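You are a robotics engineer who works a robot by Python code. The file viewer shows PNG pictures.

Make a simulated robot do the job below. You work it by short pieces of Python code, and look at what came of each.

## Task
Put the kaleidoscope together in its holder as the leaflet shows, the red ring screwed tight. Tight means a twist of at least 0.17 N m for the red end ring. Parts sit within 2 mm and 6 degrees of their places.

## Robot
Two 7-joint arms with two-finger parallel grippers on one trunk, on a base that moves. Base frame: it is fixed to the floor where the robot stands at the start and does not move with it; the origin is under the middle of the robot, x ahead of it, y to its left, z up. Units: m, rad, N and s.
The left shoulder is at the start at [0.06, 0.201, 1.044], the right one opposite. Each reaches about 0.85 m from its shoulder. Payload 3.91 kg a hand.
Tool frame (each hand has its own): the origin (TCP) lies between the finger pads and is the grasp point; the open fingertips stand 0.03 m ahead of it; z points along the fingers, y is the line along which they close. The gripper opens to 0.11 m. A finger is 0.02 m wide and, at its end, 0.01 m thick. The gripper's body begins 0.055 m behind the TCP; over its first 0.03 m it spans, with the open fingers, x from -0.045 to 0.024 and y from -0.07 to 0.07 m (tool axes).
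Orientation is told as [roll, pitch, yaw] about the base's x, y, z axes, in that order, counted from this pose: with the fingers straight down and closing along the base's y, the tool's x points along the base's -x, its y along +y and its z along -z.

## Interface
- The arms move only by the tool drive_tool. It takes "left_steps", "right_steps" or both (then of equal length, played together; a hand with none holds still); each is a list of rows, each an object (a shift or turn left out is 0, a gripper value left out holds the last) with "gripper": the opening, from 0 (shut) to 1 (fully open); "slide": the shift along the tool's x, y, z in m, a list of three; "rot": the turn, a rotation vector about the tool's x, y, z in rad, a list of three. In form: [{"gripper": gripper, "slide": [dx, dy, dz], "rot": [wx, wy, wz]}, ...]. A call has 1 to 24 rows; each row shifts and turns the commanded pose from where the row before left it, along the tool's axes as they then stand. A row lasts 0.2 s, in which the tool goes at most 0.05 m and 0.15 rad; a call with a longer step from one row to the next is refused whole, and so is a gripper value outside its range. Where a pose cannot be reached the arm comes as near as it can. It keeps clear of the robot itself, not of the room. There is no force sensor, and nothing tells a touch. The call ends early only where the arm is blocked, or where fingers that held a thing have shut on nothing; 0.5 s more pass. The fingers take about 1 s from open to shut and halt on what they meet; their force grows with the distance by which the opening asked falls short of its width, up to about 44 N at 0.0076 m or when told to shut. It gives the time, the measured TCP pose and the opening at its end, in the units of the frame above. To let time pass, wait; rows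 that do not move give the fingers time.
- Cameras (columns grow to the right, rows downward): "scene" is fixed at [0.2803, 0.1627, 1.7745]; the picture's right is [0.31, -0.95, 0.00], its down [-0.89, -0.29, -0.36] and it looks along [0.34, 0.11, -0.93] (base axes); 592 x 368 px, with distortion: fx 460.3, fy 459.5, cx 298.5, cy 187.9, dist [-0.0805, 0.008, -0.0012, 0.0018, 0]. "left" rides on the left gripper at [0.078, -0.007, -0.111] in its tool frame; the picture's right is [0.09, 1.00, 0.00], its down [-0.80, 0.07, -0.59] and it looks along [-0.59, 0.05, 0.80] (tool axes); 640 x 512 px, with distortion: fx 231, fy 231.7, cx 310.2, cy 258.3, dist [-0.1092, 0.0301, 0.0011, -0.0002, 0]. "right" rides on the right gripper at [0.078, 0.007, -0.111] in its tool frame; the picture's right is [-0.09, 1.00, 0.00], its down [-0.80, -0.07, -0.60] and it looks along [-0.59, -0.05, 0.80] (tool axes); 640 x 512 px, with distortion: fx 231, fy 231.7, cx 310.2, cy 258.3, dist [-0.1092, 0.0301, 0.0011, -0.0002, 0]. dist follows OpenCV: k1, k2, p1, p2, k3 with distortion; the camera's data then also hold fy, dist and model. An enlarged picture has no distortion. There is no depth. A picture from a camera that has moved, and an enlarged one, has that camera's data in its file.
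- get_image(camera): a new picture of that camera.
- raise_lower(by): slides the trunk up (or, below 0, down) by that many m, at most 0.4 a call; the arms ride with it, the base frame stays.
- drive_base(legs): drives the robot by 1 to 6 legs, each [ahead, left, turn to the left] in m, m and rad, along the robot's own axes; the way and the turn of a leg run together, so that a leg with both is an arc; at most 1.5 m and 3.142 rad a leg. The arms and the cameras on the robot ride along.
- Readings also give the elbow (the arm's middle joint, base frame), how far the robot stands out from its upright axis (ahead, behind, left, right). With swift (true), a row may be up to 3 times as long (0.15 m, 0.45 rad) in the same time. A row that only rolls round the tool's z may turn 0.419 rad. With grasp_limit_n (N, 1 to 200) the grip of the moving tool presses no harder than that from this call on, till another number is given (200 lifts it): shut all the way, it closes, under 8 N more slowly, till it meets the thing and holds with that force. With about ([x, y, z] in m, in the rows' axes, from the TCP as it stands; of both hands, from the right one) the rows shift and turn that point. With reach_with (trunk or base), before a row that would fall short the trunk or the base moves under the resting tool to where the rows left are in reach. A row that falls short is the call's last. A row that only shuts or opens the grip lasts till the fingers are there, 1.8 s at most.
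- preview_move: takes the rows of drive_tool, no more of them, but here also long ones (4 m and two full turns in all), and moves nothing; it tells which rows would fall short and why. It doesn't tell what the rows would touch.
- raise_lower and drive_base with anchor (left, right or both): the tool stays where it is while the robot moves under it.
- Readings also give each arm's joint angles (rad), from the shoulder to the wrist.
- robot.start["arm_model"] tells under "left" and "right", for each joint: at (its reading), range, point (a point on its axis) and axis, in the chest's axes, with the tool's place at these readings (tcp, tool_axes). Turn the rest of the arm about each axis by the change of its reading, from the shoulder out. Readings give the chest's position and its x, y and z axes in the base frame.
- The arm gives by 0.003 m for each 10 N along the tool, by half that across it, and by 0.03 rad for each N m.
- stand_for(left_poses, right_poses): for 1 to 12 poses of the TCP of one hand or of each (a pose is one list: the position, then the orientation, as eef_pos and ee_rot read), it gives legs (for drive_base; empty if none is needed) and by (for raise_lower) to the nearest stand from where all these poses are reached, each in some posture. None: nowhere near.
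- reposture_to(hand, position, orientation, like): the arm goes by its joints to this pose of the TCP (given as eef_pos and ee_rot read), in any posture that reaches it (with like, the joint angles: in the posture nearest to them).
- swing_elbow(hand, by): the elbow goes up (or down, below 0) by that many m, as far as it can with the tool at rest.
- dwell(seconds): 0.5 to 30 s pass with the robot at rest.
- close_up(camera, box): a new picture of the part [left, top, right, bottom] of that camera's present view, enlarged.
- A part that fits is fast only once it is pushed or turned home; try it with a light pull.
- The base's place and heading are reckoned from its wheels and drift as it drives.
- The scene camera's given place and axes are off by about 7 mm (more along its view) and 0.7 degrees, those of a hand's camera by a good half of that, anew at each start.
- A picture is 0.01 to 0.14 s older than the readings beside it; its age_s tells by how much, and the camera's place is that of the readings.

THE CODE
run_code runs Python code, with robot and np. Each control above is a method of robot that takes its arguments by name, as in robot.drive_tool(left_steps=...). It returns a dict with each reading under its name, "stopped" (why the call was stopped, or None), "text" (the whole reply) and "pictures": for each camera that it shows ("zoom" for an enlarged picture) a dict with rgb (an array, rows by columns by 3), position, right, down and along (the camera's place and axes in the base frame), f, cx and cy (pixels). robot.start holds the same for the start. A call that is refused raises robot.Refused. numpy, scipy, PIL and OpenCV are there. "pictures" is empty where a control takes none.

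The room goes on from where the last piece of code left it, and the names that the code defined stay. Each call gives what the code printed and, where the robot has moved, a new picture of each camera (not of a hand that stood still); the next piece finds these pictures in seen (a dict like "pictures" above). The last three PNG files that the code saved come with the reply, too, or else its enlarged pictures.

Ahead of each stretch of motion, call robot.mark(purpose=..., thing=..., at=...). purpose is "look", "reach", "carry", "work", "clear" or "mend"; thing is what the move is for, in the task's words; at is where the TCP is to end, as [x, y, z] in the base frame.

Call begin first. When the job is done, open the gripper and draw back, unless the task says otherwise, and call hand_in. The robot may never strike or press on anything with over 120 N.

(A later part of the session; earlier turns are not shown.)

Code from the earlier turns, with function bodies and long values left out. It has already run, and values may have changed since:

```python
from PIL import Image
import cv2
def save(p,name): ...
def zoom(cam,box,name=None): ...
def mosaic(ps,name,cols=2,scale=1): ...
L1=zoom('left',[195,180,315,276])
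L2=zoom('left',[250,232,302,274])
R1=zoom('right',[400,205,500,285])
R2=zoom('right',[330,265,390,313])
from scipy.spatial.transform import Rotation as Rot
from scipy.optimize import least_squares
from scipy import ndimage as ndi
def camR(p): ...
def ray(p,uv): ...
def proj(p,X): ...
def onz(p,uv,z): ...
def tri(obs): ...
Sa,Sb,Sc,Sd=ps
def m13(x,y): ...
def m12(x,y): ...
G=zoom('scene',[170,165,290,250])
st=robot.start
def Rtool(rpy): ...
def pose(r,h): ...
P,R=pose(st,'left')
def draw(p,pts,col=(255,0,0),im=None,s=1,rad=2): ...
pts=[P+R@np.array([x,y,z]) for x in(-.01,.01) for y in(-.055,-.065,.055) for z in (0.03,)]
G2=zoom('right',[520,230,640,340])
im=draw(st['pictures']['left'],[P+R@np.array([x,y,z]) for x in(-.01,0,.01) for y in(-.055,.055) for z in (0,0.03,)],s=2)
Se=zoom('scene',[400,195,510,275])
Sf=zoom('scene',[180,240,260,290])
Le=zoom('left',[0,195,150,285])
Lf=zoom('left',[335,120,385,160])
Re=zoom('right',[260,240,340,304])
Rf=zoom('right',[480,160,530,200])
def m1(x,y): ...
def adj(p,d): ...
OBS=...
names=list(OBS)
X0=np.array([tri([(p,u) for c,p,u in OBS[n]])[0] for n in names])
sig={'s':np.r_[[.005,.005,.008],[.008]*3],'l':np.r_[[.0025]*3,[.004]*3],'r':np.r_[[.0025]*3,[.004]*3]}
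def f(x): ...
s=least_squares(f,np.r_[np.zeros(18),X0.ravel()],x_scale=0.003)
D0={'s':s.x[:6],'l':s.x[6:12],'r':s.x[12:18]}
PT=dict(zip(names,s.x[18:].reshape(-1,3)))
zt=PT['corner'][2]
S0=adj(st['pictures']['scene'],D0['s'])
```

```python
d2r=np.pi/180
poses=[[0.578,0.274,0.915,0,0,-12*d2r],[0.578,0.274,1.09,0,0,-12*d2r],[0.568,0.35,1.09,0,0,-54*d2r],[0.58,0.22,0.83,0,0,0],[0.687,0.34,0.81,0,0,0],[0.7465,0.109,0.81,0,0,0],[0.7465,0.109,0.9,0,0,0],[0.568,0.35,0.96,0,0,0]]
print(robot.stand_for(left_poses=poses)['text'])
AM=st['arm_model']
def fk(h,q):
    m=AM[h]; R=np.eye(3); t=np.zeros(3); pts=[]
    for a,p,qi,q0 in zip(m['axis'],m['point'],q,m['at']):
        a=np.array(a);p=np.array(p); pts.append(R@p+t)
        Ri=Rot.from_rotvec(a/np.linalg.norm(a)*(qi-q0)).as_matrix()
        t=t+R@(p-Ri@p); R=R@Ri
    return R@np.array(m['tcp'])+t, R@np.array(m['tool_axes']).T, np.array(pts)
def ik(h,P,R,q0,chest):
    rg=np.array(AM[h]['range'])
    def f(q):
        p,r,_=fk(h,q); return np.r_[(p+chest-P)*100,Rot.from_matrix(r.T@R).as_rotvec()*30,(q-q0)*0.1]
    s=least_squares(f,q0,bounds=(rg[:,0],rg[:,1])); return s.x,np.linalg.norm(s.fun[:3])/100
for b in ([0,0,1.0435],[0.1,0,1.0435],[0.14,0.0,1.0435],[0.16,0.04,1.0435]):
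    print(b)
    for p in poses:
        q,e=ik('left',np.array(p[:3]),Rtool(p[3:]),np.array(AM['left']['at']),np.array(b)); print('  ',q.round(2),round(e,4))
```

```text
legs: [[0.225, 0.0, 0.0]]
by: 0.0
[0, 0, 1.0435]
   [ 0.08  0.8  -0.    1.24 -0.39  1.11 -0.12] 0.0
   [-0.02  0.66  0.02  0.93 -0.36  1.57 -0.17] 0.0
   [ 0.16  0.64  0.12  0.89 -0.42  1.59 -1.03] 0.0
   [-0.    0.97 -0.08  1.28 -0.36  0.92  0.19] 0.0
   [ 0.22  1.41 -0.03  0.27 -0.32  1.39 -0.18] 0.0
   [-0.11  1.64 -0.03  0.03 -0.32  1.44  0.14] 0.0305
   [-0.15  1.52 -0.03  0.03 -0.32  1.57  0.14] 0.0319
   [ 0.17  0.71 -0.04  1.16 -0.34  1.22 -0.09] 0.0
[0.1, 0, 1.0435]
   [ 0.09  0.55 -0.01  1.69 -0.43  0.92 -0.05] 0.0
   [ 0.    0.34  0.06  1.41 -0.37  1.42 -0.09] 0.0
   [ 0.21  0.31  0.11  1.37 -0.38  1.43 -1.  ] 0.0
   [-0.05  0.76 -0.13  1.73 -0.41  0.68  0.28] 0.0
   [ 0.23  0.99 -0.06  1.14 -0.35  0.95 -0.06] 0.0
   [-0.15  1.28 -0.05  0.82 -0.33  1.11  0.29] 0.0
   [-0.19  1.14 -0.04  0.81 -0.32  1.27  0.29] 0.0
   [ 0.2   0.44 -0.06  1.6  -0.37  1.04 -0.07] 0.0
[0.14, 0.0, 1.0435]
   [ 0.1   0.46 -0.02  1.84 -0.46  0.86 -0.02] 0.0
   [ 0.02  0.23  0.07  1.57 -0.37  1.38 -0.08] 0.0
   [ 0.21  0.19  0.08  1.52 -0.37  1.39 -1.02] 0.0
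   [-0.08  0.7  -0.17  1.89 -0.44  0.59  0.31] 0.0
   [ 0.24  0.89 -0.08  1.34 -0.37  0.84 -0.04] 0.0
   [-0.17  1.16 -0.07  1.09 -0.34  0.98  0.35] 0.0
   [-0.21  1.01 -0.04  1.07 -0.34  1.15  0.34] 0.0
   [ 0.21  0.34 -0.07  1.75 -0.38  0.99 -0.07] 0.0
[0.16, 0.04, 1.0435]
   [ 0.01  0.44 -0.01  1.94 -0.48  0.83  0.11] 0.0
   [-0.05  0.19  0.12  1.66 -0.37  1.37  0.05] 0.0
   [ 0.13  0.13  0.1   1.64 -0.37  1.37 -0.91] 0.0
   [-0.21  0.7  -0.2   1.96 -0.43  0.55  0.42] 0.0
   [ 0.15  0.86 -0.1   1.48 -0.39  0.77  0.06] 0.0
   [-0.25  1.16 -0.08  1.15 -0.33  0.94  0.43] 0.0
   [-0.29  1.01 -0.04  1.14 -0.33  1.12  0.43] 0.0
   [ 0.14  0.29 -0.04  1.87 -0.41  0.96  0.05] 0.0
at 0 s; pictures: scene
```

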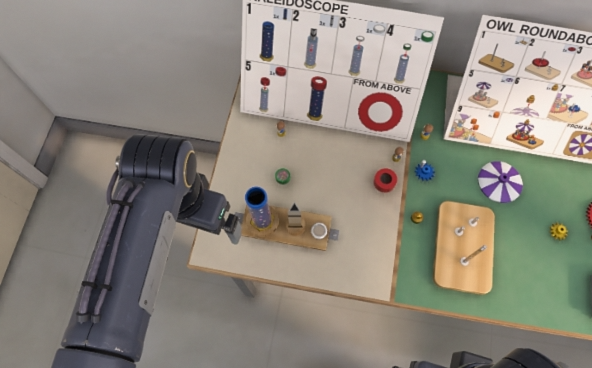

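```python
def rows_between(P0,R0,P1,R1,n=None,g0=None,g1=None,vmax=0.04,wmax=0.13):
    rv=Rot.from_matrix(R0.T@R1).as_rotvec()
    if n is None: n=max(1,int(np.ceil(max(np.linalg.norm(P1-P0)/vmax,np.linalg.norm(rv)/wmax))))
    rows=[];R=R0
    for i in range(n):
        row={'slide':[float(v) for v in R.T@((P1-P0)/n)],'rot':[float(v) for v in rv/n]}
        if g1 is not None: row['gripper']=float(g1 if g0 is None else g0+(g1-g0)*(i+1)/n)
        rows.append(row); R=R@Rot.from_rotvec(rv/n).as_matrix()
    return rows
P,R=pose(st,'left')
for tgt in ([0.7465-0.15,0.109,0.805],[0.7465-0.12,0.109,0.805],[0.58-0.16,0.22,0.82],[0.568-0.16,0.35,0.95]):
    r=robot.preview_move(left_steps=rows_between(P,R,np.array(tgt),R)); print(r['text'])
```

```text
every row is in reach
every row is in reach
every row is in reach
every row is in reach
at 0 s; pictures: scene
```

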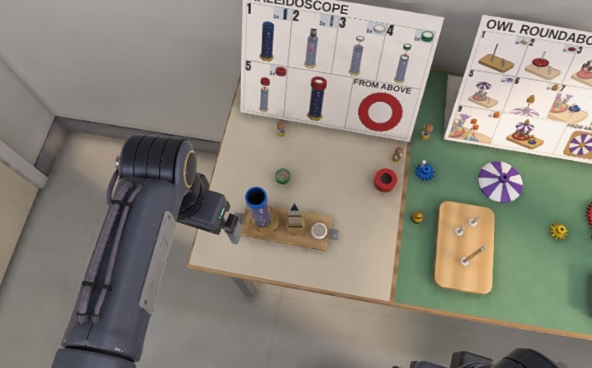

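```python
robot.mark(purpose='reach',thing='mirror prism',at=[0.578,0.274,0.915])
r=robot.drive_base(legs=[[0.14,0,0]]); print(r['text']); last=r
```

```text
t: 1.7
left_eef_pos: [0.5821, 0.3887, 1.0928]
left_ee_rot: [-0.003, 0.001, -0.002]
left_gripper_width: 0.1099
left_joint angles: [0.194, 0.251, -0.042, 1.396, -0.33, 1.419, -0.195]
left_elbow: [0.2788, 0.328, 1.3472]
right_eef_pos: [0.4439, 0.0075, 1.1948]
right_ee_rot: [-0.002, 0.004, 0.0]
right_gripper_width: 0.1096
right_joint angles: [-1.037, 0.291, -0.168, 1.477, -0.175, 1.648, 0.88]
right_elbow: [0.2427, -0.2327, 1.3774]
trunk travel left (down, up): [-0.488, 0.102]
robot x, y, heading: [0.1367, -0.0003, 0.005]
stands out: [0.492, 0.287, 0.459, 0.306]
chest position: [0.1368, 0.0018, 1.0437]
chest axes: [[1.0, -0.002, -0.0018], [0.002, 1.0, -0.0008], [0.0018, 0.0008, 1.0]]
at 2 s; pictures: scene, right, left
```

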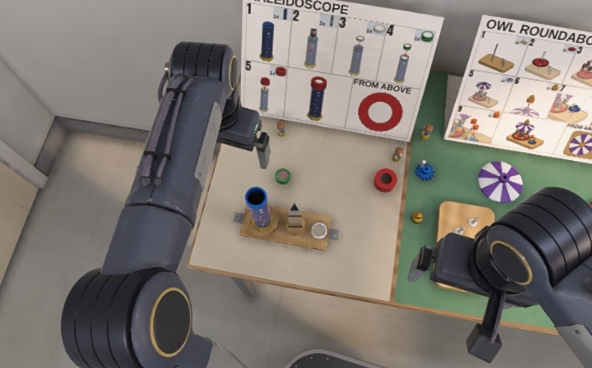

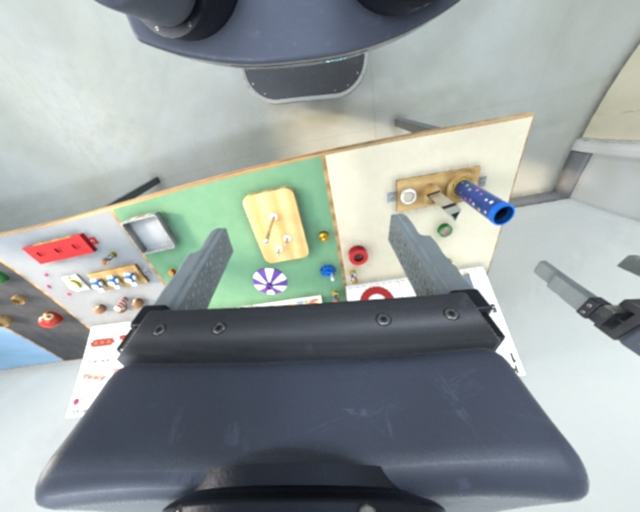

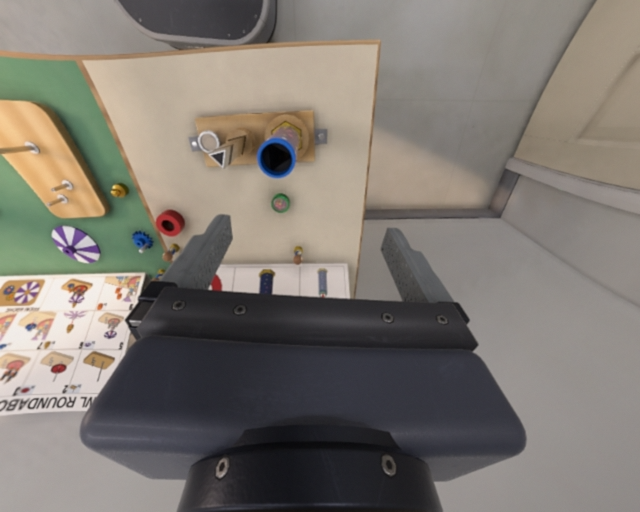

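```python
DC={'scene':D0['s'].copy(),'left':D0['l'].copy(),'right':D0['r'].copy()}
def full(cam):
    r=robot.get_image(camera=cam); p=r['pictures'][cam]; p['cam']=cam; return p
def zat(F,X,rad,name=None):
    cam=F['cam']; q=adj(F,DC[cam]); X=np.array(X,float)
    u=proj(q,X+np.array([[a,b,c] for a,b,c in((1,0,0),(-1,0,0),(0,1,0),(0,-1,0),(.7,.7,0),(-.7,.7,0),(.7,-.7,0),(-.7,-.7,0),(0,0,.7),(0,0,-.7))])*rad)
    H,W=F['rgb'].shape[:2]
    box=[max(0,int(np.floor(u[:,0].min()))),max(0,int(np.floor(u[:,1].min()))),min(W,int(np.ceil(u[:,0].max()))+1),min(H,int(np.ceil(u[:,1].max()))+1)]
    p=zoom(cam,box,name); p['cam']=cam; return p
def A(p): return adj(p,DC[p['cam']])
OB={'tube':np.array([0.568,0.3495,0.9388]),'prism':np.array([0.578,0.274,0.909]),'lens':np.array([0.58,0.22,0.803]),'green':np.array([0.6872,0.3396,0.7924]),'red':np.array([0.7465,0.1088,0.8004]),'corner':PT['corner'].copy()}
RAD={'tube':.03,'prism':.025,'lens':.028,'green':.028,'red':.036,'corner':.03}
V={}
FL,FR,FS=full('left'),full('right'),full('scene')
for vn,F in(('L1',FL),('R1',FR),('S',FS)):
    V[vn]={n:zat(F,OB[n],RAD[n]) for n in OB}
for vn,fn in zip(V,'abc'):
    mosaic([draw(A(V[vn][n]),[OB[n]]) for n in OB],fn+'.png',cols=3,scale=0.8)
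```

```text
at 2 s; pictures: a.png, b.png, c.png
```

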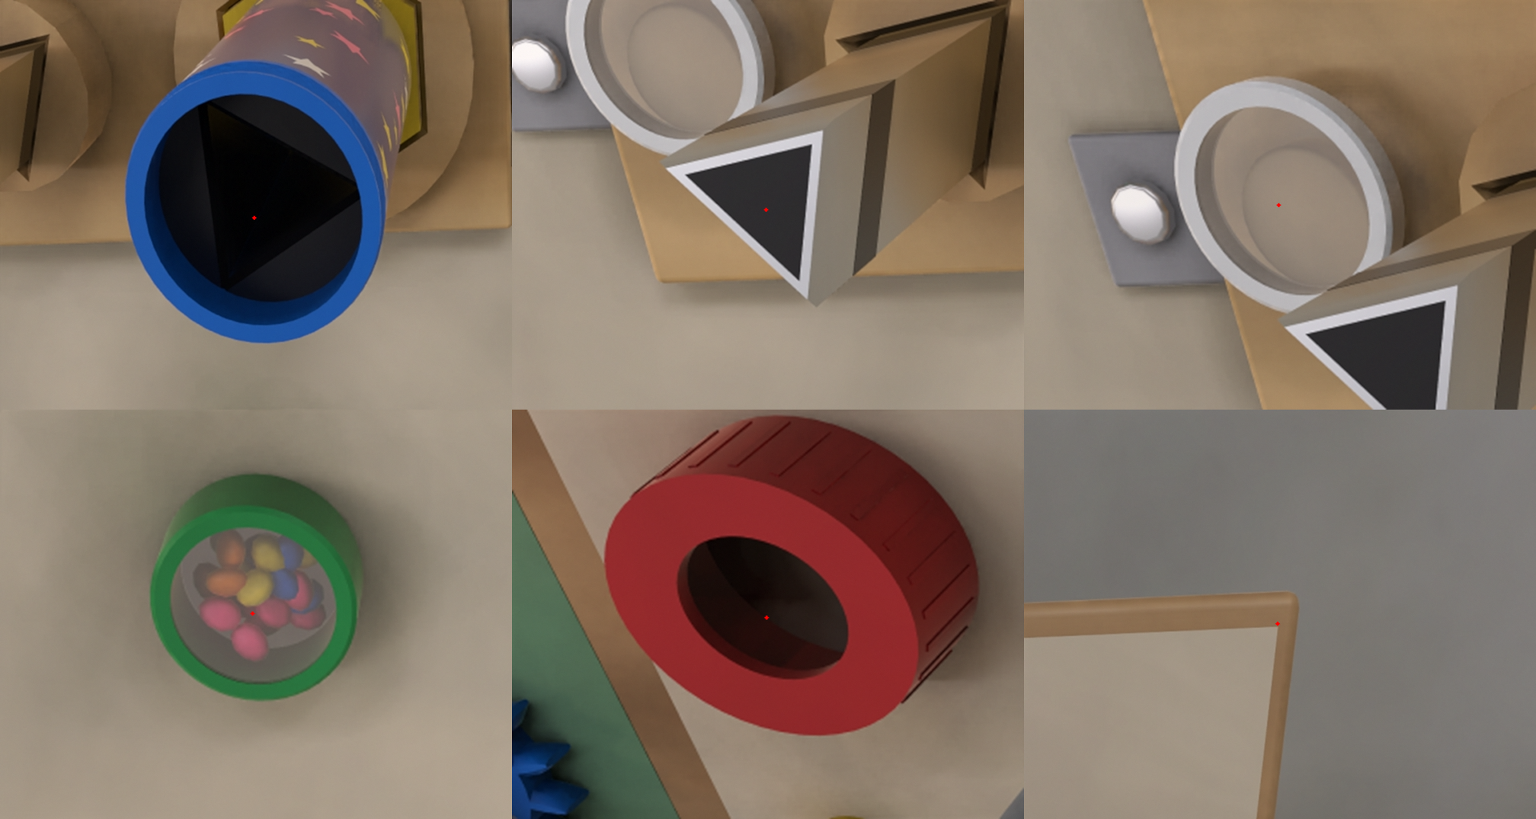

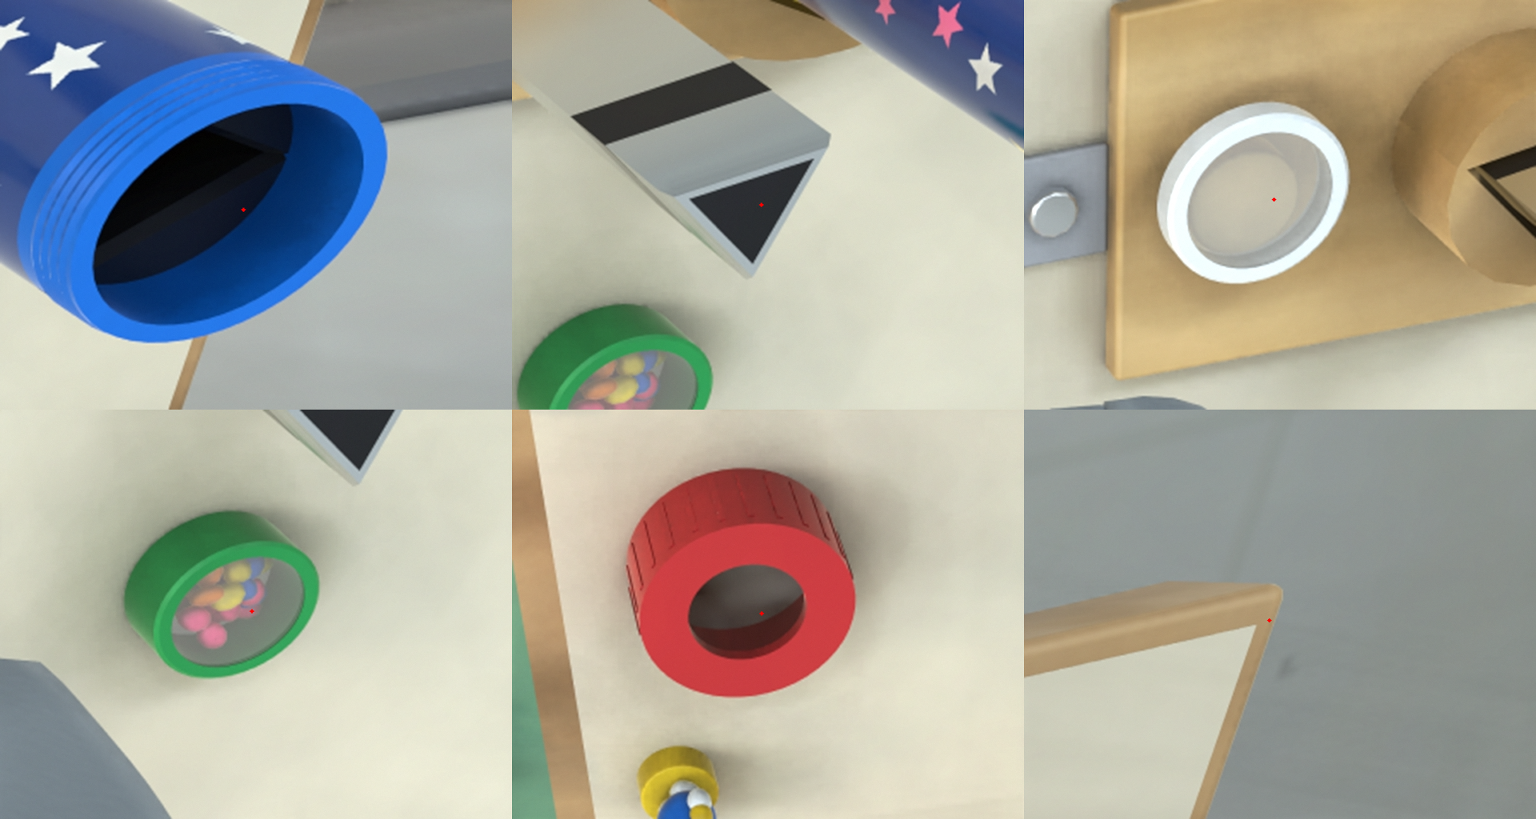

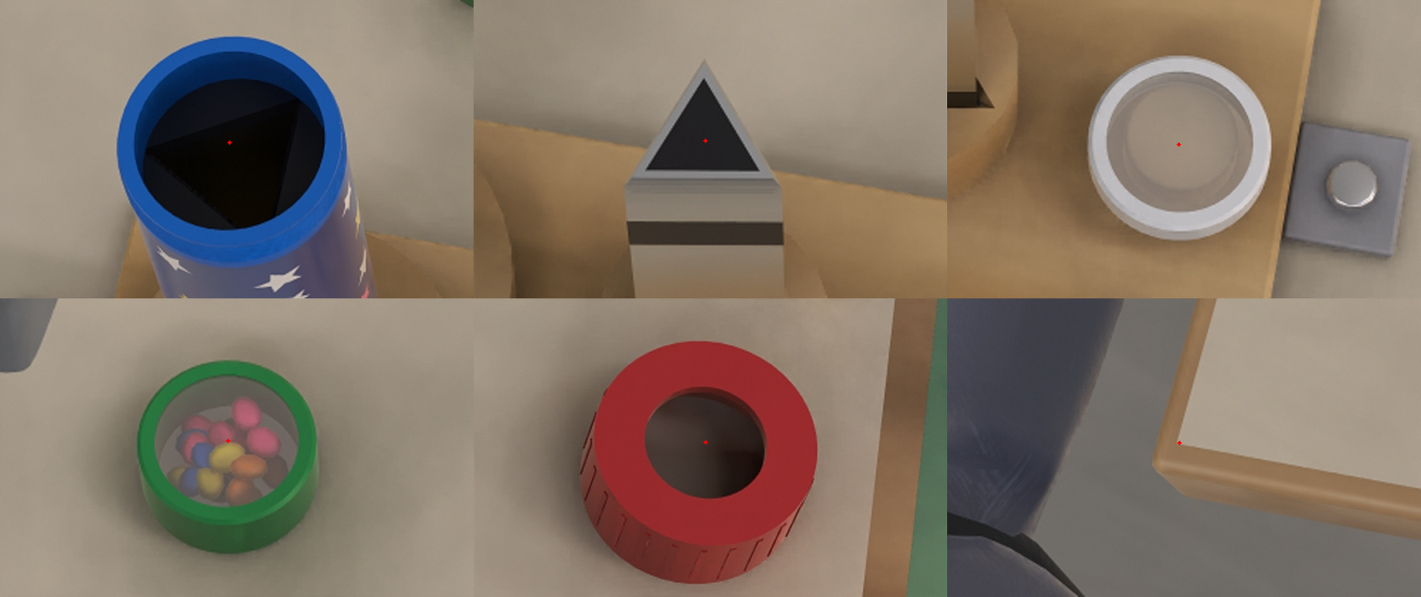

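```python
def curve(kind,prm,t):
    # prm: x,y,z,r,theta ; t in [0,1)
    x,y,z,r=prm[:4]
    if kind=='c':
        a=2*np.pi*t; n=np.c_[np.cos(a),np.sin(a),0*a]; return np.array([x,y,z])+r*n, n
    k=np.floor(t*3); s=t*3-k; a0=prm[4]+k*2*np.pi/3; a1=a0+2*np.pi/3; am=a0+np.pi/3
    p0=np.c_[np.cos(a0),np.sin(a0),0*a0];p1=np.c_[np.cos(a1),np.sin(a1),0*a0]
    return np.array([x,y,z])+r*(p0+(p1-p0)*s[:,None]), np.c_[np.cos(am),np.sin(am),0*am]
def tsamp(kind,N=90):
    t=(np.arange(N)+.5)/N
    if kind=='t': t=t[(t*3%1>.12)&(t*3%1<.88)]
    return t
def imnorm(q,X,n,ax=np.array([0,0,1.])):
    u=proj(q,X); tg=proj(q,X+np.cross(ax,n)*1e-5)-u; nn=np.c_[tg[:,1],-tg[:,0]]; nn/=np.linalg.norm(nn,axis=1,keepdims=True)
    sg=np.sign(np.sum((proj(q,X+n*1e-5)-u)*nn,1)); return u,nn*sg[:,None]
def samp(I,u): return ndi.map_coordinates(I,[u[...,1],u[...,0]],order=1,mode='nearest')
def chan(p,w,s=1.0): return ndi.gaussian_filter(p['rgb'].astype(float)@np.array(w,float),s)
def edgesearch(I,u,nn,w,signed=True):
    s=np.arange(-w,w+.01,0.25); U=u[:,None]+s[None,:,None]*nn[:,None]
    g=samp(I,U+nn[:,None]*1.0)-samp(I,U-nn[:,None]*1.0)
    if not signed: g=np.abs(g)
    g=ndi.gaussian_filter1d(g,2,axis=1); k=g.argmax(1); ok=(k>0)&(k<len(s)-1)
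    E=u+s[k][:,None]*nn; H,W=I.shape
    ok&=(E[:,0]>2)&(E[:,0]<W-3)&(E[:,1]>2)&(E[:,1]<H-3)
    return E,g.max(1),ok
def cres(q,kind,prm,E):
    X=onz(q,E,prm[2]); d=X[:,:2]-prm[:2]; a=np.arctan2(d[:,1],d[:,0])
    if kind=='c': t=(a/2/np.pi)%1
    else: t=(np.floor(((a-prm[4])/2/np.pi)%1*3)+.5)/3
    Xc,n=curve(kind,prm,t); u,nn=imnorm(q,Xc,n); return np.sum((E-u)*nn,1)
def fitcurve(q,kind,prm,w,search=40,tmask=None,thr=3,fixr=False,sm=1.0,wins=(8,4,3),signed=True):
    prm=np.array(prm,float); I=chan(q,w,sm); t=tsamp(kind)
    if tmask is not None: t=t[tmask(t)]
    if search:
        I2=chan(q,w,2.5); X,n=curve(kind,prm,t); u,nn=imnorm(q,X,n); c=proj(q,prm[:3])[0]
        g=np.arange(-search,search+1,2.); Sx=np.stack(np.meshgrid(g,g),-1).reshape(-1,1,2)
        sc=np.sqrt(np.clip(samp(I2,u+Sx+2*nn)-samp(I2,u+Sx-2*nn),0,None)).sum(1)
        prm[:2]=onz(q,c+Sx[sc.argmax(),0],prm[2])[0,:2]
    idx=[0,1]+([] if fixr else [3])+([4] if kind=='t' else [])
    for wv in wins:
        X,n=curve(kind,prm,t); u,nn=imnorm(q,X,n); E,g,ok=edgesearch(I,u,nn,wv,signed); E=E[ok&(g>thr)]
        def f(x):
            pp=prm.copy(); pp[idx]=x; return cres(q,kind,pp,E)
        s=least_squares(f,prm[idx],loss='cauchy',f_scale=0.7,x_scale=0.001); prm[idx]=s.x
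    inl=np.abs(s.fun)<1.2
    return prm,E[inl],np.sqrt(np.mean(s.fun[inl]**2))
FE={'tube':('c',[0,0,1]),'prism':('t',[.33,.33,.33]),'lens':('c',[0,0,1]),'green':('c',[-1,1,0]),'red':('c',[1,-.5,0])}
M={'tube':np.r_[OB['tube'],.018,0],'prism':np.r_[OB['prism'],.0108,18*d2r],'lens':np.r_[OB['lens'],.014,0],'green':np.r_[OB['green'],.014,0],'red':np.r_[OB['red'],.014,0]}
ED={}
def measure(vn,show=None,search=40):
    ims=[]
    for n in FE:
        if n not in V[vn]: continue
        q=A(V[vn][n]); prm,E,rms=fitcurve(q,FE[n][0],M[n],FE[n][1],search=search); ED[vn,n]=E
        print(vn,n,prm[:4]*1000,round(prm[4]/d2r,2),len(E),round(rms,2))
        ims.append(draw(q,onz(q,E,prm[2]),rad=1.2))
    if show: mosaic(ims,show,cols=3,scale=.7)
L2['cam']=L1['cam']='left';R1['cam']=R2['cam']='right'
V['L0']={'tube':L2};V['R0']={'tube':R1,'red':R2}
measure('L1','a.png');measure('R1','b.png');measure('S');measure('L0');measure('R0')
```

```text
L1 tube [567.5124 349.4079 938.8     18.0069] 0.0 90 0.16
L1 prism [576.8512 274.1152 909.      10.9247] 16.75 66 0.08
L1 lens [579.6684 220.6813 803.      14.0118] 0.0 84 0.2
L1 green [686.0757 339.7244 792.4     14.028 ] 0.0 90 0.16
L1 red [744.8383 108.679  800.4     14.0567] 0.0 89 0.27
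R1 tube [569.0834 347.4944 938.8     18.0992] 0.0 90 0.33
R1 prism [578.3919 272.5628 909.      10.9787] 16.77 66 0.07
R1 lens [580.144  217.1737 803.      14.0355] 0.0 90 0.14
R1 green [687.3358 336.5448 792.4     14.0509] 0.0 90 0.21
R1 red [745.9266 105.329  800.4     14.0694] 0.0 89 0.24
S tube [568.477  349.6793 938.8     18.09  ] 0.0 90 0.2
S prism [578.0743 274.4491 909.      10.9723] 16.84 66 0.14
S lens [580.6247 219.9999 803.      14.0732] 0.0 90 0.17
S green [687.1471 339.916  792.4     14.0652] 0.0 90 0.16
S red [746.5074 108.7652 800.4     14.0867] 0.0 83 0.23
L0 tube [568.3477 349.5475 938.8     18.0462] 0.0 90 0.25
R0 tube [569.0602 349.9042 938.8     17.9596] 0.0 90 0.2
R0 red [746.8391 108.6296 800.4     14.0092] 0.0 90 0.26
at 2 s; pictures: a.png, b.png
```

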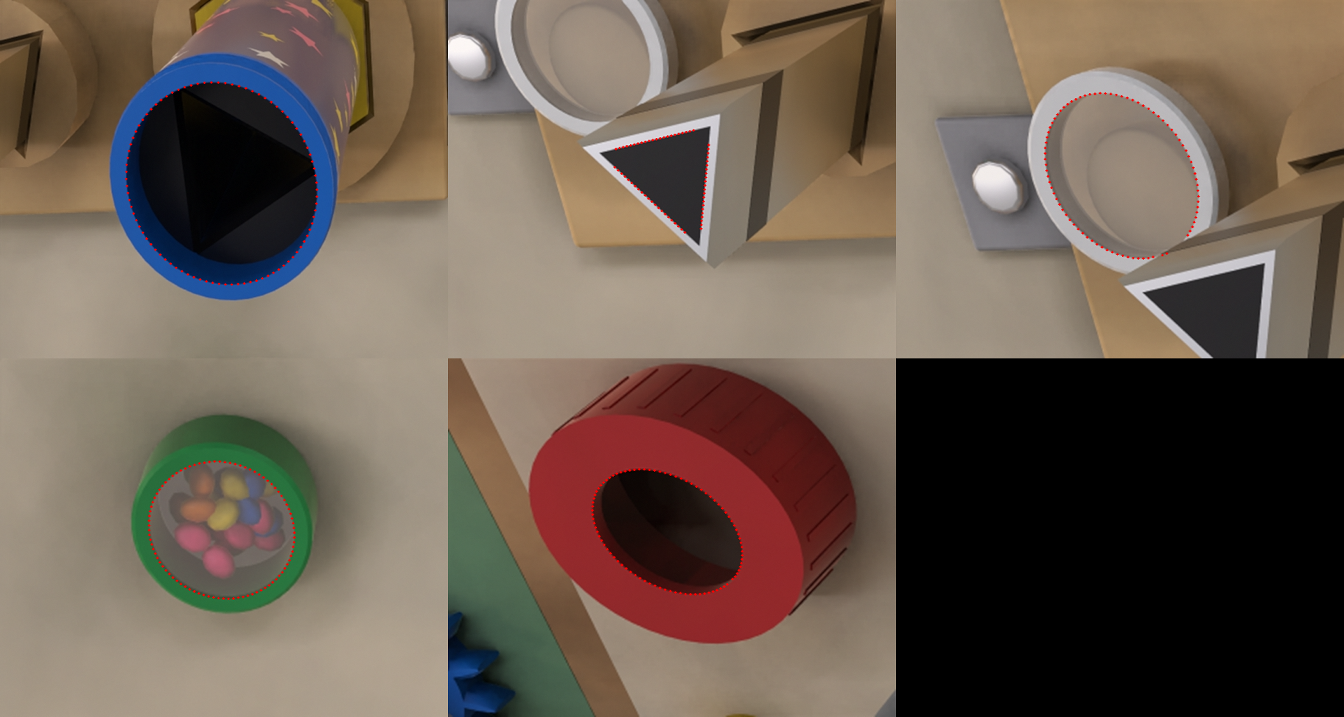

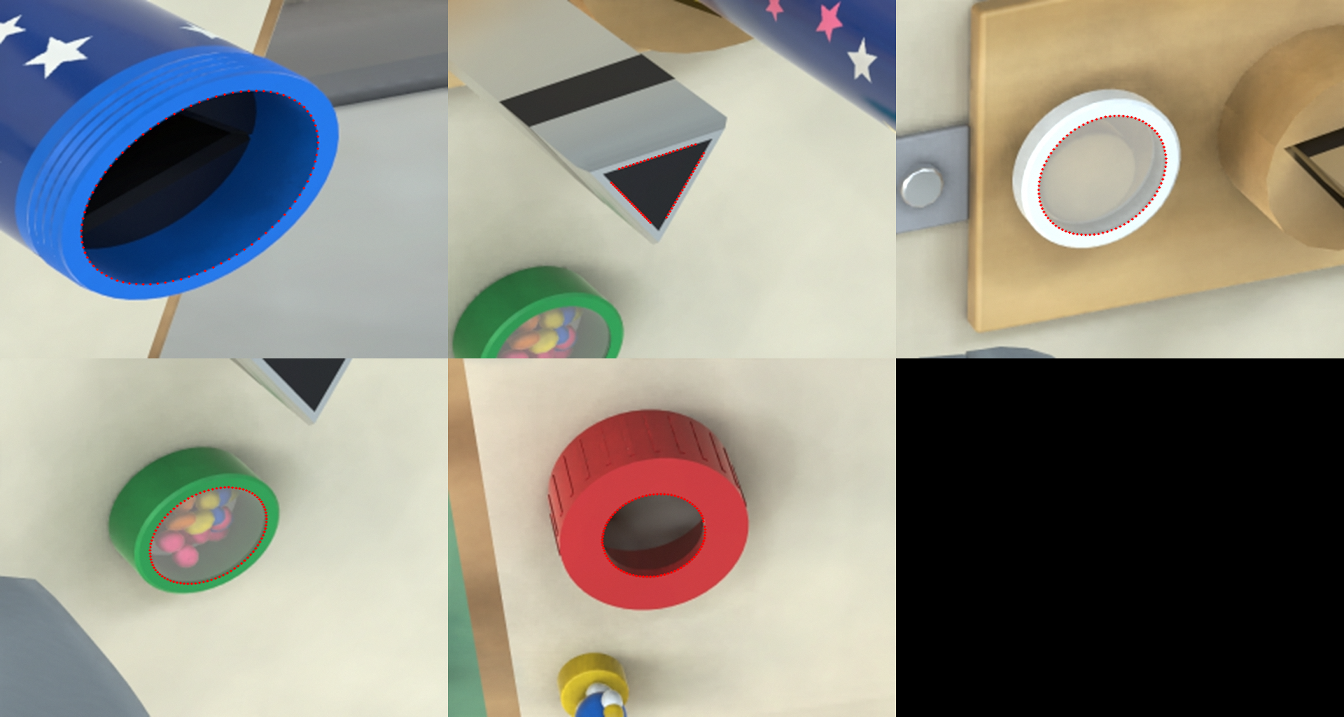

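```python
CAMT={'left':np.array([0.078,-0.007,-0.111]),'right':np.array([0.078,0.007,-0.111])}
PO={}  # point obs: (view,name)->(pic,uv)
for n in ('hex','scrR','scrL','rodtop','rodbase','p1','p2','ball','corner'):
    for c,p,u in OBS[n]:
        p['cam']={'s':'scene','l':'left','r':'right'}[c]; PO[{'s':'S','l':'L0','r':'R0'}[c],n]=(p,np.array(u,float)-.3)
PO['L1','corner']=(V['L1']['corner'],np.array([1277/.8%640,626/.8%512]))
PO['R1','corner']=(V['R1']['corner'],np.array([1255/.8%640,625/.8%512]))
PO['L1','scrR']=(V['L1']['lens'],np.array([1140/.8%640,214/.8%512]))
PO['R1','scrR']=(V['R1']['lens'],np.array([1054/.8%640,215/.8%512]))
PTS={n:PT[n].copy() for n in set(k[1] for k in PO)}
DV={}
def AV(p,vn): return adj(adj(p,DC[p['cam']]),DV.get(vn,np.zeros(6)))
def vcam(vn): return {'S':'scene','L':'left','R':'right'}[vn[0]]
RFIX={'tube':.018,'lens':.014,'green':.014,'red':.014}
def BA(verbose=True,sub=3):
    views=sorted(set(k[0] for k in ED)|set(k[0] for k in PO)); hv=[v for v in views if v[0]!='S']
    fn=sorted(set(k[1] for k in ED)); pn=sorted(PTS); cams=['scene','left','right']
    x0=np.concatenate([DC[c] for c in cams]+[DV.get(v,np.zeros(6)) for v in hv]+[M[n] for n in fn]+[PTS[n] for n in pn])
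    def un(x):
        i=0;dc={};dv={};m={};pt={}
        for c in cams: dc[c]=x[i:i+6];i+=6
        for v in hv: dv[v]=x[i:i+6];i+=6
        for n in fn: m[n]=x[i:i+5];i+=5
        for n in pn: pt[n]=x[i:i+3];i+=3
        return dc,dv,m,pt
    cache={}
    def f(x):
        dc,dv,m,pt=un(x); out=[]
        for (v,n),E in ED.items():
            key=(v,n,dc[vcam(v)].tobytes(),dv.get(v,np.zeros(6)).tobytes(),m[n].tobytes())
            if key not in cache:
                q=adj(adj(V[v][n],dc[vcam(v)]),dv.get(v,np.zeros(6))); cache[key]=cres(q,FE[n][0],m[n],E[::sub])/(0.8*max(1,q['f']/3000))
            out.append(cache[key])
        for (v,n),(p,u) in PO.items():
            key=(v,n,dc[vcam(v)].tobytes(),dv.get(v,np.zeros(6)).tobytes(),pt[n].tobytes())
            if key not in cache:
                q=adj(adj(p,dc[vcam(v)]),dv.get(v,np.zeros(6))); cache[key]=(proj(q,pt[n])[0]-u)/1.2
            out.append(cache[key])
        out.append(dc['scene']/np.r_[[.006,.006,.009],[.01]*3])
        for c in cams[1:]: out.append(dc[c]/np.r_[[.0025]*3,[.004]*3])
        for v in hv: out.append(dv[v]/np.r_[[.002 if v[1:]=='0' else .0005]*3,[.002]*3])
        for n in fn:
            if FE[n][0]=='c': out.append([m[n][4]])
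            if n in RFIX: out.append([(m[n][3]-RFIX[n])/.00005])
        return np.concatenate(out)
    s=least_squares(f,x0,x_scale=.001,max_nfev=12); dc,dv,m,pt=un(s.x.copy())
    DC.update(dc);DV.update(dv);M.update(m);PTS.update(pt)
    sd=np.sqrt(np.diag(np.linalg.inv(s.jac.T@s.jac))); sdc,sdv,sm,spt=un(sd)
    if verbose:
        print('cost',s.cost,len(s.fun))
        for c in cams: print(c,(dc[c]*1000).round(2),(sdc[c]*1000).round(2))
        for v in hv: print(v,(dv[v]*1000).round(2))
        for n in fn: print(n,(m[n][:4]*1000).round(2),round(m[n][4]/d2r,2),(sm[n][:3]*1000).round(2))
        print({n:(pt[n]*1000).round(1) for n in pn})
import time; t0=time.time(); BA(); print(time.time()-t0)
def rect(q,c,z,half=.024,N=700,gain=1,gam=1):
    g=np.linspace(half,-half,N); xx,yy=np.meshgrid(g,g,indexing='ij')
    u=proj(q,np.c_[xx.ravel()+c[0],yy.ravel()+c[1],np.full(N*N,z)]).reshape(N,N,2).astype(np.float32)
    im=cv2.remap(q['rgb'],u[...,0],u[...,1],cv2.INTER_CUBIC).astype(float)
    return (np.clip(im*gain/255,0,1)**gam*255).astype(np.uint8)
# ledge depth
for vn in('L1','R1','S','L0'):
    q=AV(V[vn]['tube'],vn); I=chan(q,[0,0,1]); az=np.arctan2(*(M['tube'][:2]-q['position'][:2])[::-1])
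    t=(az/2/np.pi+np.linspace(-.12,.12,30))%1; sc=[]; ds=np.arange(.006,.022,.0001)
    for d in ds:
        X,n=curve('c',M['tube']-[0,0,d,0,0],t); u,nn=imnorm(q,X,n); sc.append((samp(I,u+nn)-samp(I,u-nn)).mean())
    print(vn,ds[np.argmax(sc)])
```

```text
cost 24.45387641028122 622
scene [-0.11 -8.09  7.67 18.72 -6.14 15.5 ] [1.94 1.93 1.99 1.53 1.67 2.56]
left [-0.48  0.11 -4.08 -0.35  3.8   1.85] [1.78 1.79 1.81 1.85 2.22 2.45]
right [ 0.26 -1.3   3.14  1.78 -0.18  1.57] [1.78 1.78 1.8  1.9  2.17 2.44]
L0 [-0.43 -1.32 -0.18 -1.44  1.13  1.21]
L1 [ 0.01  0.09 -0.15  1.35 -0.18 -0.75]
R0 [-1.88 -0.16 -0.42  0.25 -1.03  1.54]
R1 [ 0.13 -0.04  0.15  0.2   0.99 -1.15]
green [685.5  339.9  794.27  14.01] -0.0 [1.95 1.99 2.03]
lens [579.08 220.75 804.23  14.  ] 0.0 [1.88 1.89 1.97]
prism [576.31 274.36 911.62  10.9 ] 16.75 [1.84 1.85 1.9 ]
red [743.34 109.52 802.57  13.98] 0.0 [1.95 2.04 2.05]
tube [567.37 349.29 940.65  18.01] 0.0 [1.86 1.85 1.88]
{'ball': array([677.9,  19.8, 801. ]), 'corner': array([427.1, 473.8, 777.9]), 'hex': array([539.7, 345.7, 798.5]), 'p1': array([668.4, -74.5, 827.3]), 'p2': array([ 699., -101.,  827.]), 'rodbase': array([606.4, -98.6, 797.3]), 'rodtop': array([606.2, -98.8, 917.7]), 'scrL': array([561.2, 406. , 782.7]), 'scrR': array([586.9, 187.4, 783.6])}
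0.5824687480926514
L1 0.014000000000000021
R1 0.01410000000000002
S 0.014000000000000021
L0 0.014000000000000021
at 2 s; pictures: none, as the robot has not moved
```

```python
zl=M['tube'][2]-.014
ims=[rect(AV(V[vn]['tube'],vn),M['tube'],zl,half=.02,N=600,gain=5,gam=.7) for vn in('L1','S','L0','R1')]
mosaic(ims,'a.png')
for vn in('L1','S'):
    q=AV(V[vn]['tube'],vn)
    prm,E,rms=fitcurve(q,'t',np.r_[M['tube'][:2],zl,.0185,-24*d2r],[.33,.33,.33],search=0,thr=.5,sm=1.5,wins=(8,4,3)); print(vn,prm[:4]*1000,prm[4]/d2r,len(E),rms)
PRr=zat(FR,[.5763,.2744,.865],.06); PRl=zat(FL,[.5763,.2744,.865],.05); PRs=zat(FS,[.5763,.2744,.865],.045)
mosaic([PRr,PRl],'b.png',scale=1.2)
```

```text
L1 [567.3581 349.2653 926.6503  18.8101] -23.212206006179777 66 0.06066388290012956
S [567.3364 349.258  926.6503  18.7915] -23.18343737406384 57 0.18286170670607324
at 2 s; pictures: a.png, b.png
```

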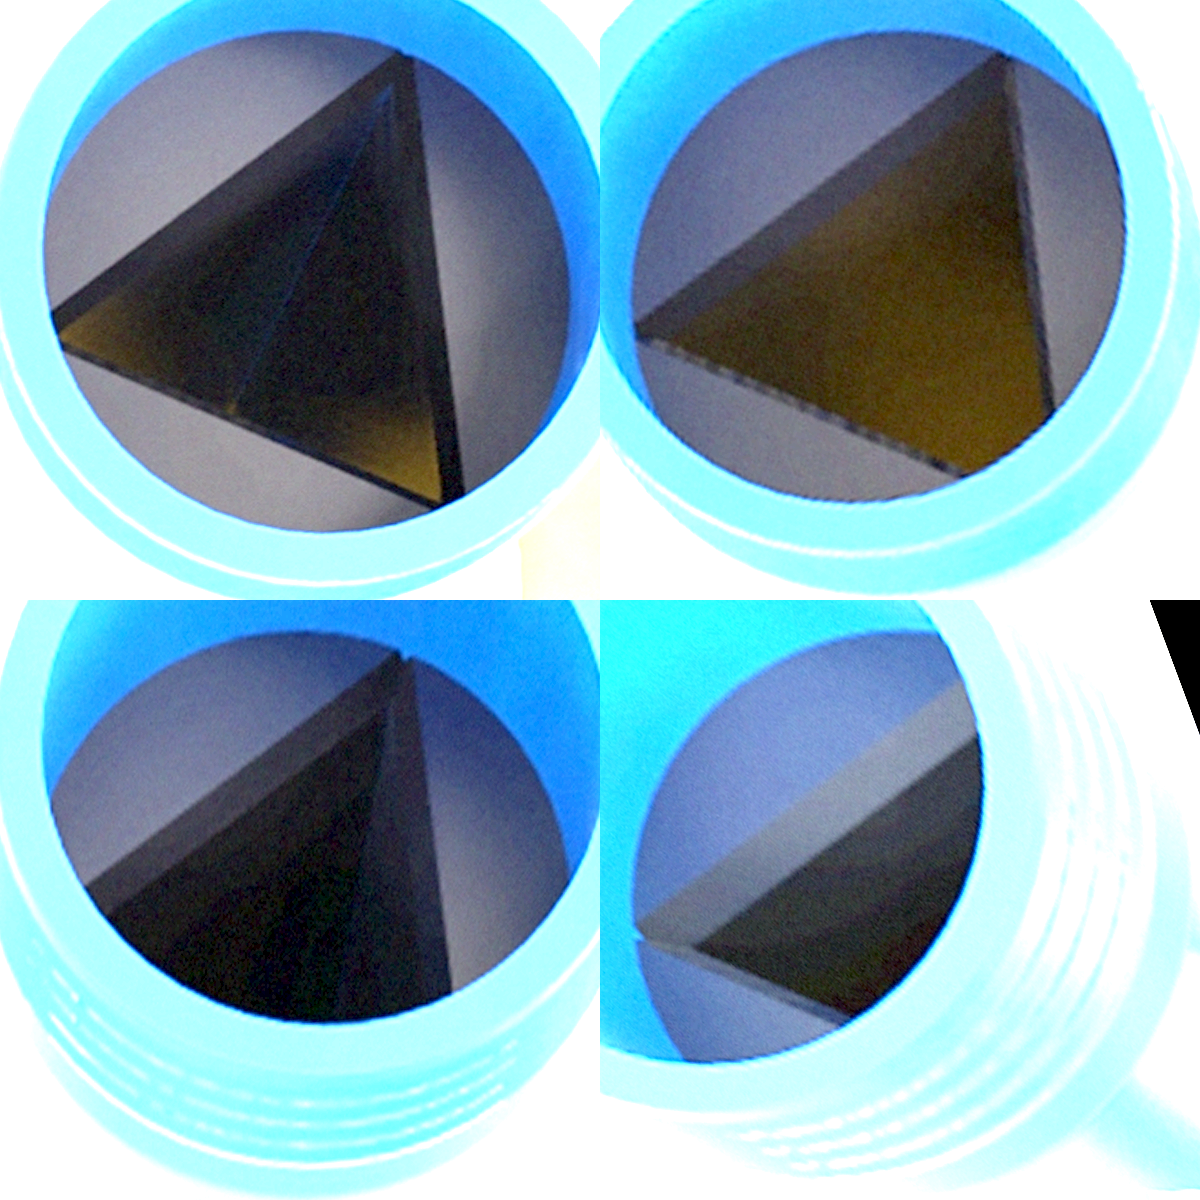

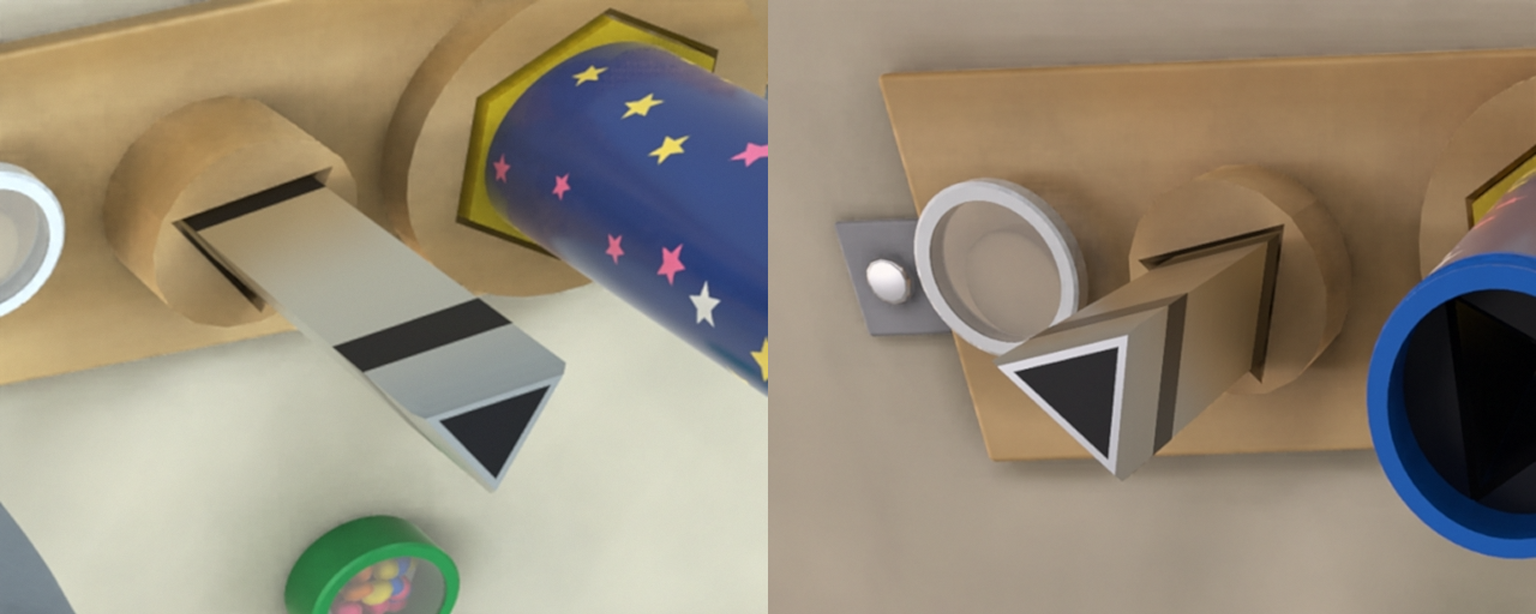

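```python
Fa=zoom('left',[175,200,265,290]); Fb=zoom('left',[360,212,450,302]); Fc=zoom('right',[525,240,640,330]); Fd=zoom('scene',[245,125,290,175])
Fa['cam']=Fb['cam']='left';Fc['cam']='right';Fd['cam']='scene'
def toolpose(p):
    # measured tool pose from a hand picture's camera data
    h=p['cam']; Rt=camR(p)@RCT[h].T; return p['position']-Rt@PCT[h],Rt
RCT={};PCT={}
for h in('left','right'):
    Rs=[];Ps=[]
    for rr,pp in((st,st['pictures'][h]),(last,{'left':FL,'right':FR}[h])):
        P,R=pose(rr,h); Rs.append(R.T@camR(pp)); Ps.append(R.T@(pp['position']-P))
    RCT[h]=Rot.from_matrix(Rs).mean().as_matrix(); PCT[h]=np.mean(Ps,0); print(h,Ps,RCT[h].T)
P,R=toolpose(FL)
pts=[P+R@np.array([x,y,z]) for x in(-.01,0,.01) for y in(-.055,.055) for z in (0,.01,.02,0.03,)]
mosaic([draw(A(Fa),pts),draw(A(Fb),pts),draw(AV(Fc,'R1'),pts),draw(A(Fd),pts)],'a.png',scale=1.2)
```

```text
left [array([ 0.077 , -0.007 , -0.1123]), array([ 0.0762, -0.0068, -0.1113])] [[ 0.0871  0.9962  0.0002]
 [-0.8014  0.0702 -0.594 ]
 [-0.5918  0.0516  0.8044]]
right [array([ 0.0793,  0.0082, -0.1126]), array([ 0.0767,  0.0048, -0.1125])] [[-0.0903  0.9959  0.0003]
 [-0.8003 -0.0724 -0.5952]
 [-0.5927 -0.054   0.8036]]
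at 2 s; pictures: a.png
```

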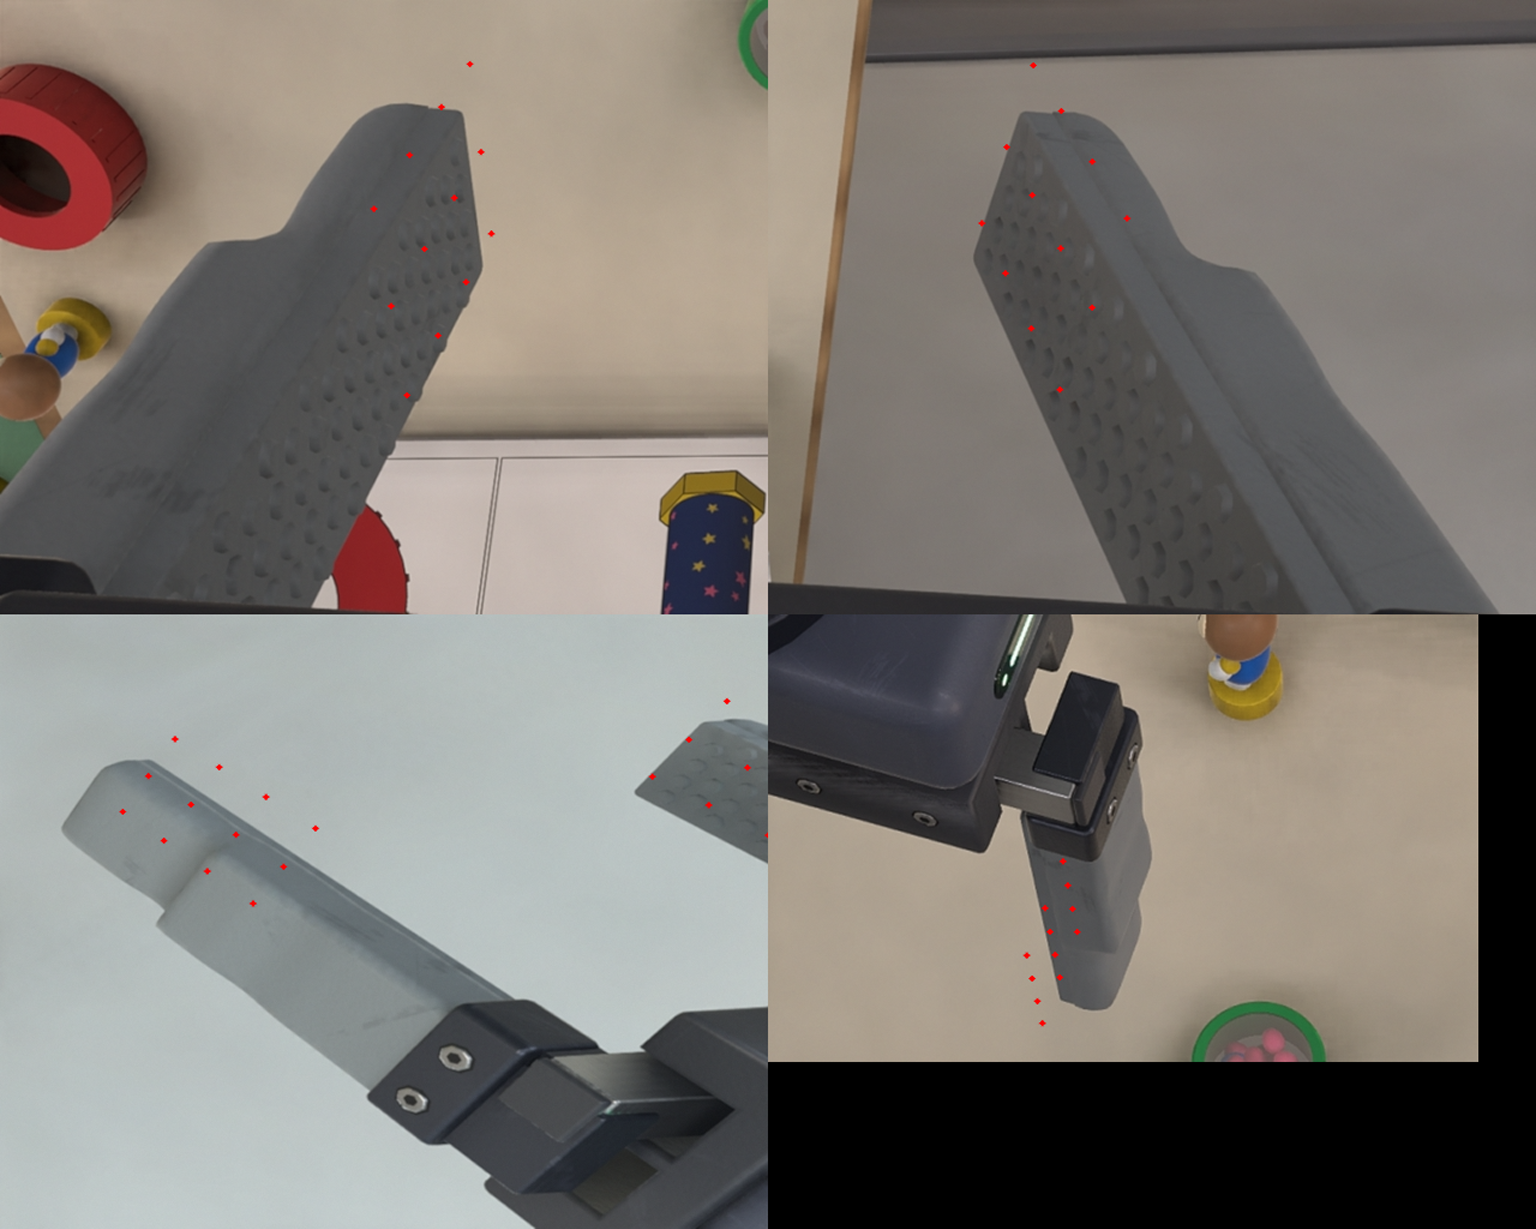

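```python
Ga=zoom('right',[200,220,250,265]); Gb=zoom('right',[378,206,428,256]); Ga['cam']=Gb['cam']='right'
Fa2=zoom('left',[205,208,245,245]); Fb2=zoom('left',[372,220,412,257]); Fa2['cam']=Fb2['cam']='left'
mosaic([Fa2,Fb2,Ga,Gb],'a.png')
for p in (FL,Fa2,V['L1']['tube'],last['pictures'].get('left',FL)): print(p['position'],p['along'])
r=robot.get_image(camera='left'); print(r['text'])
```

```text
[0.506  0.3824 1.2042] [ 0.5917  0.0478 -0.8047]
[0.506  0.3824 1.2042] [ 0.5917  0.0478 -0.8047]
[0.506  0.3824 1.2042] [ 0.5917  0.0478 -0.8047]
[0.506  0.3824 1.2042] [ 0.5917  0.0478 -0.8047]
taken
at 2 s; pictures: a.png
```

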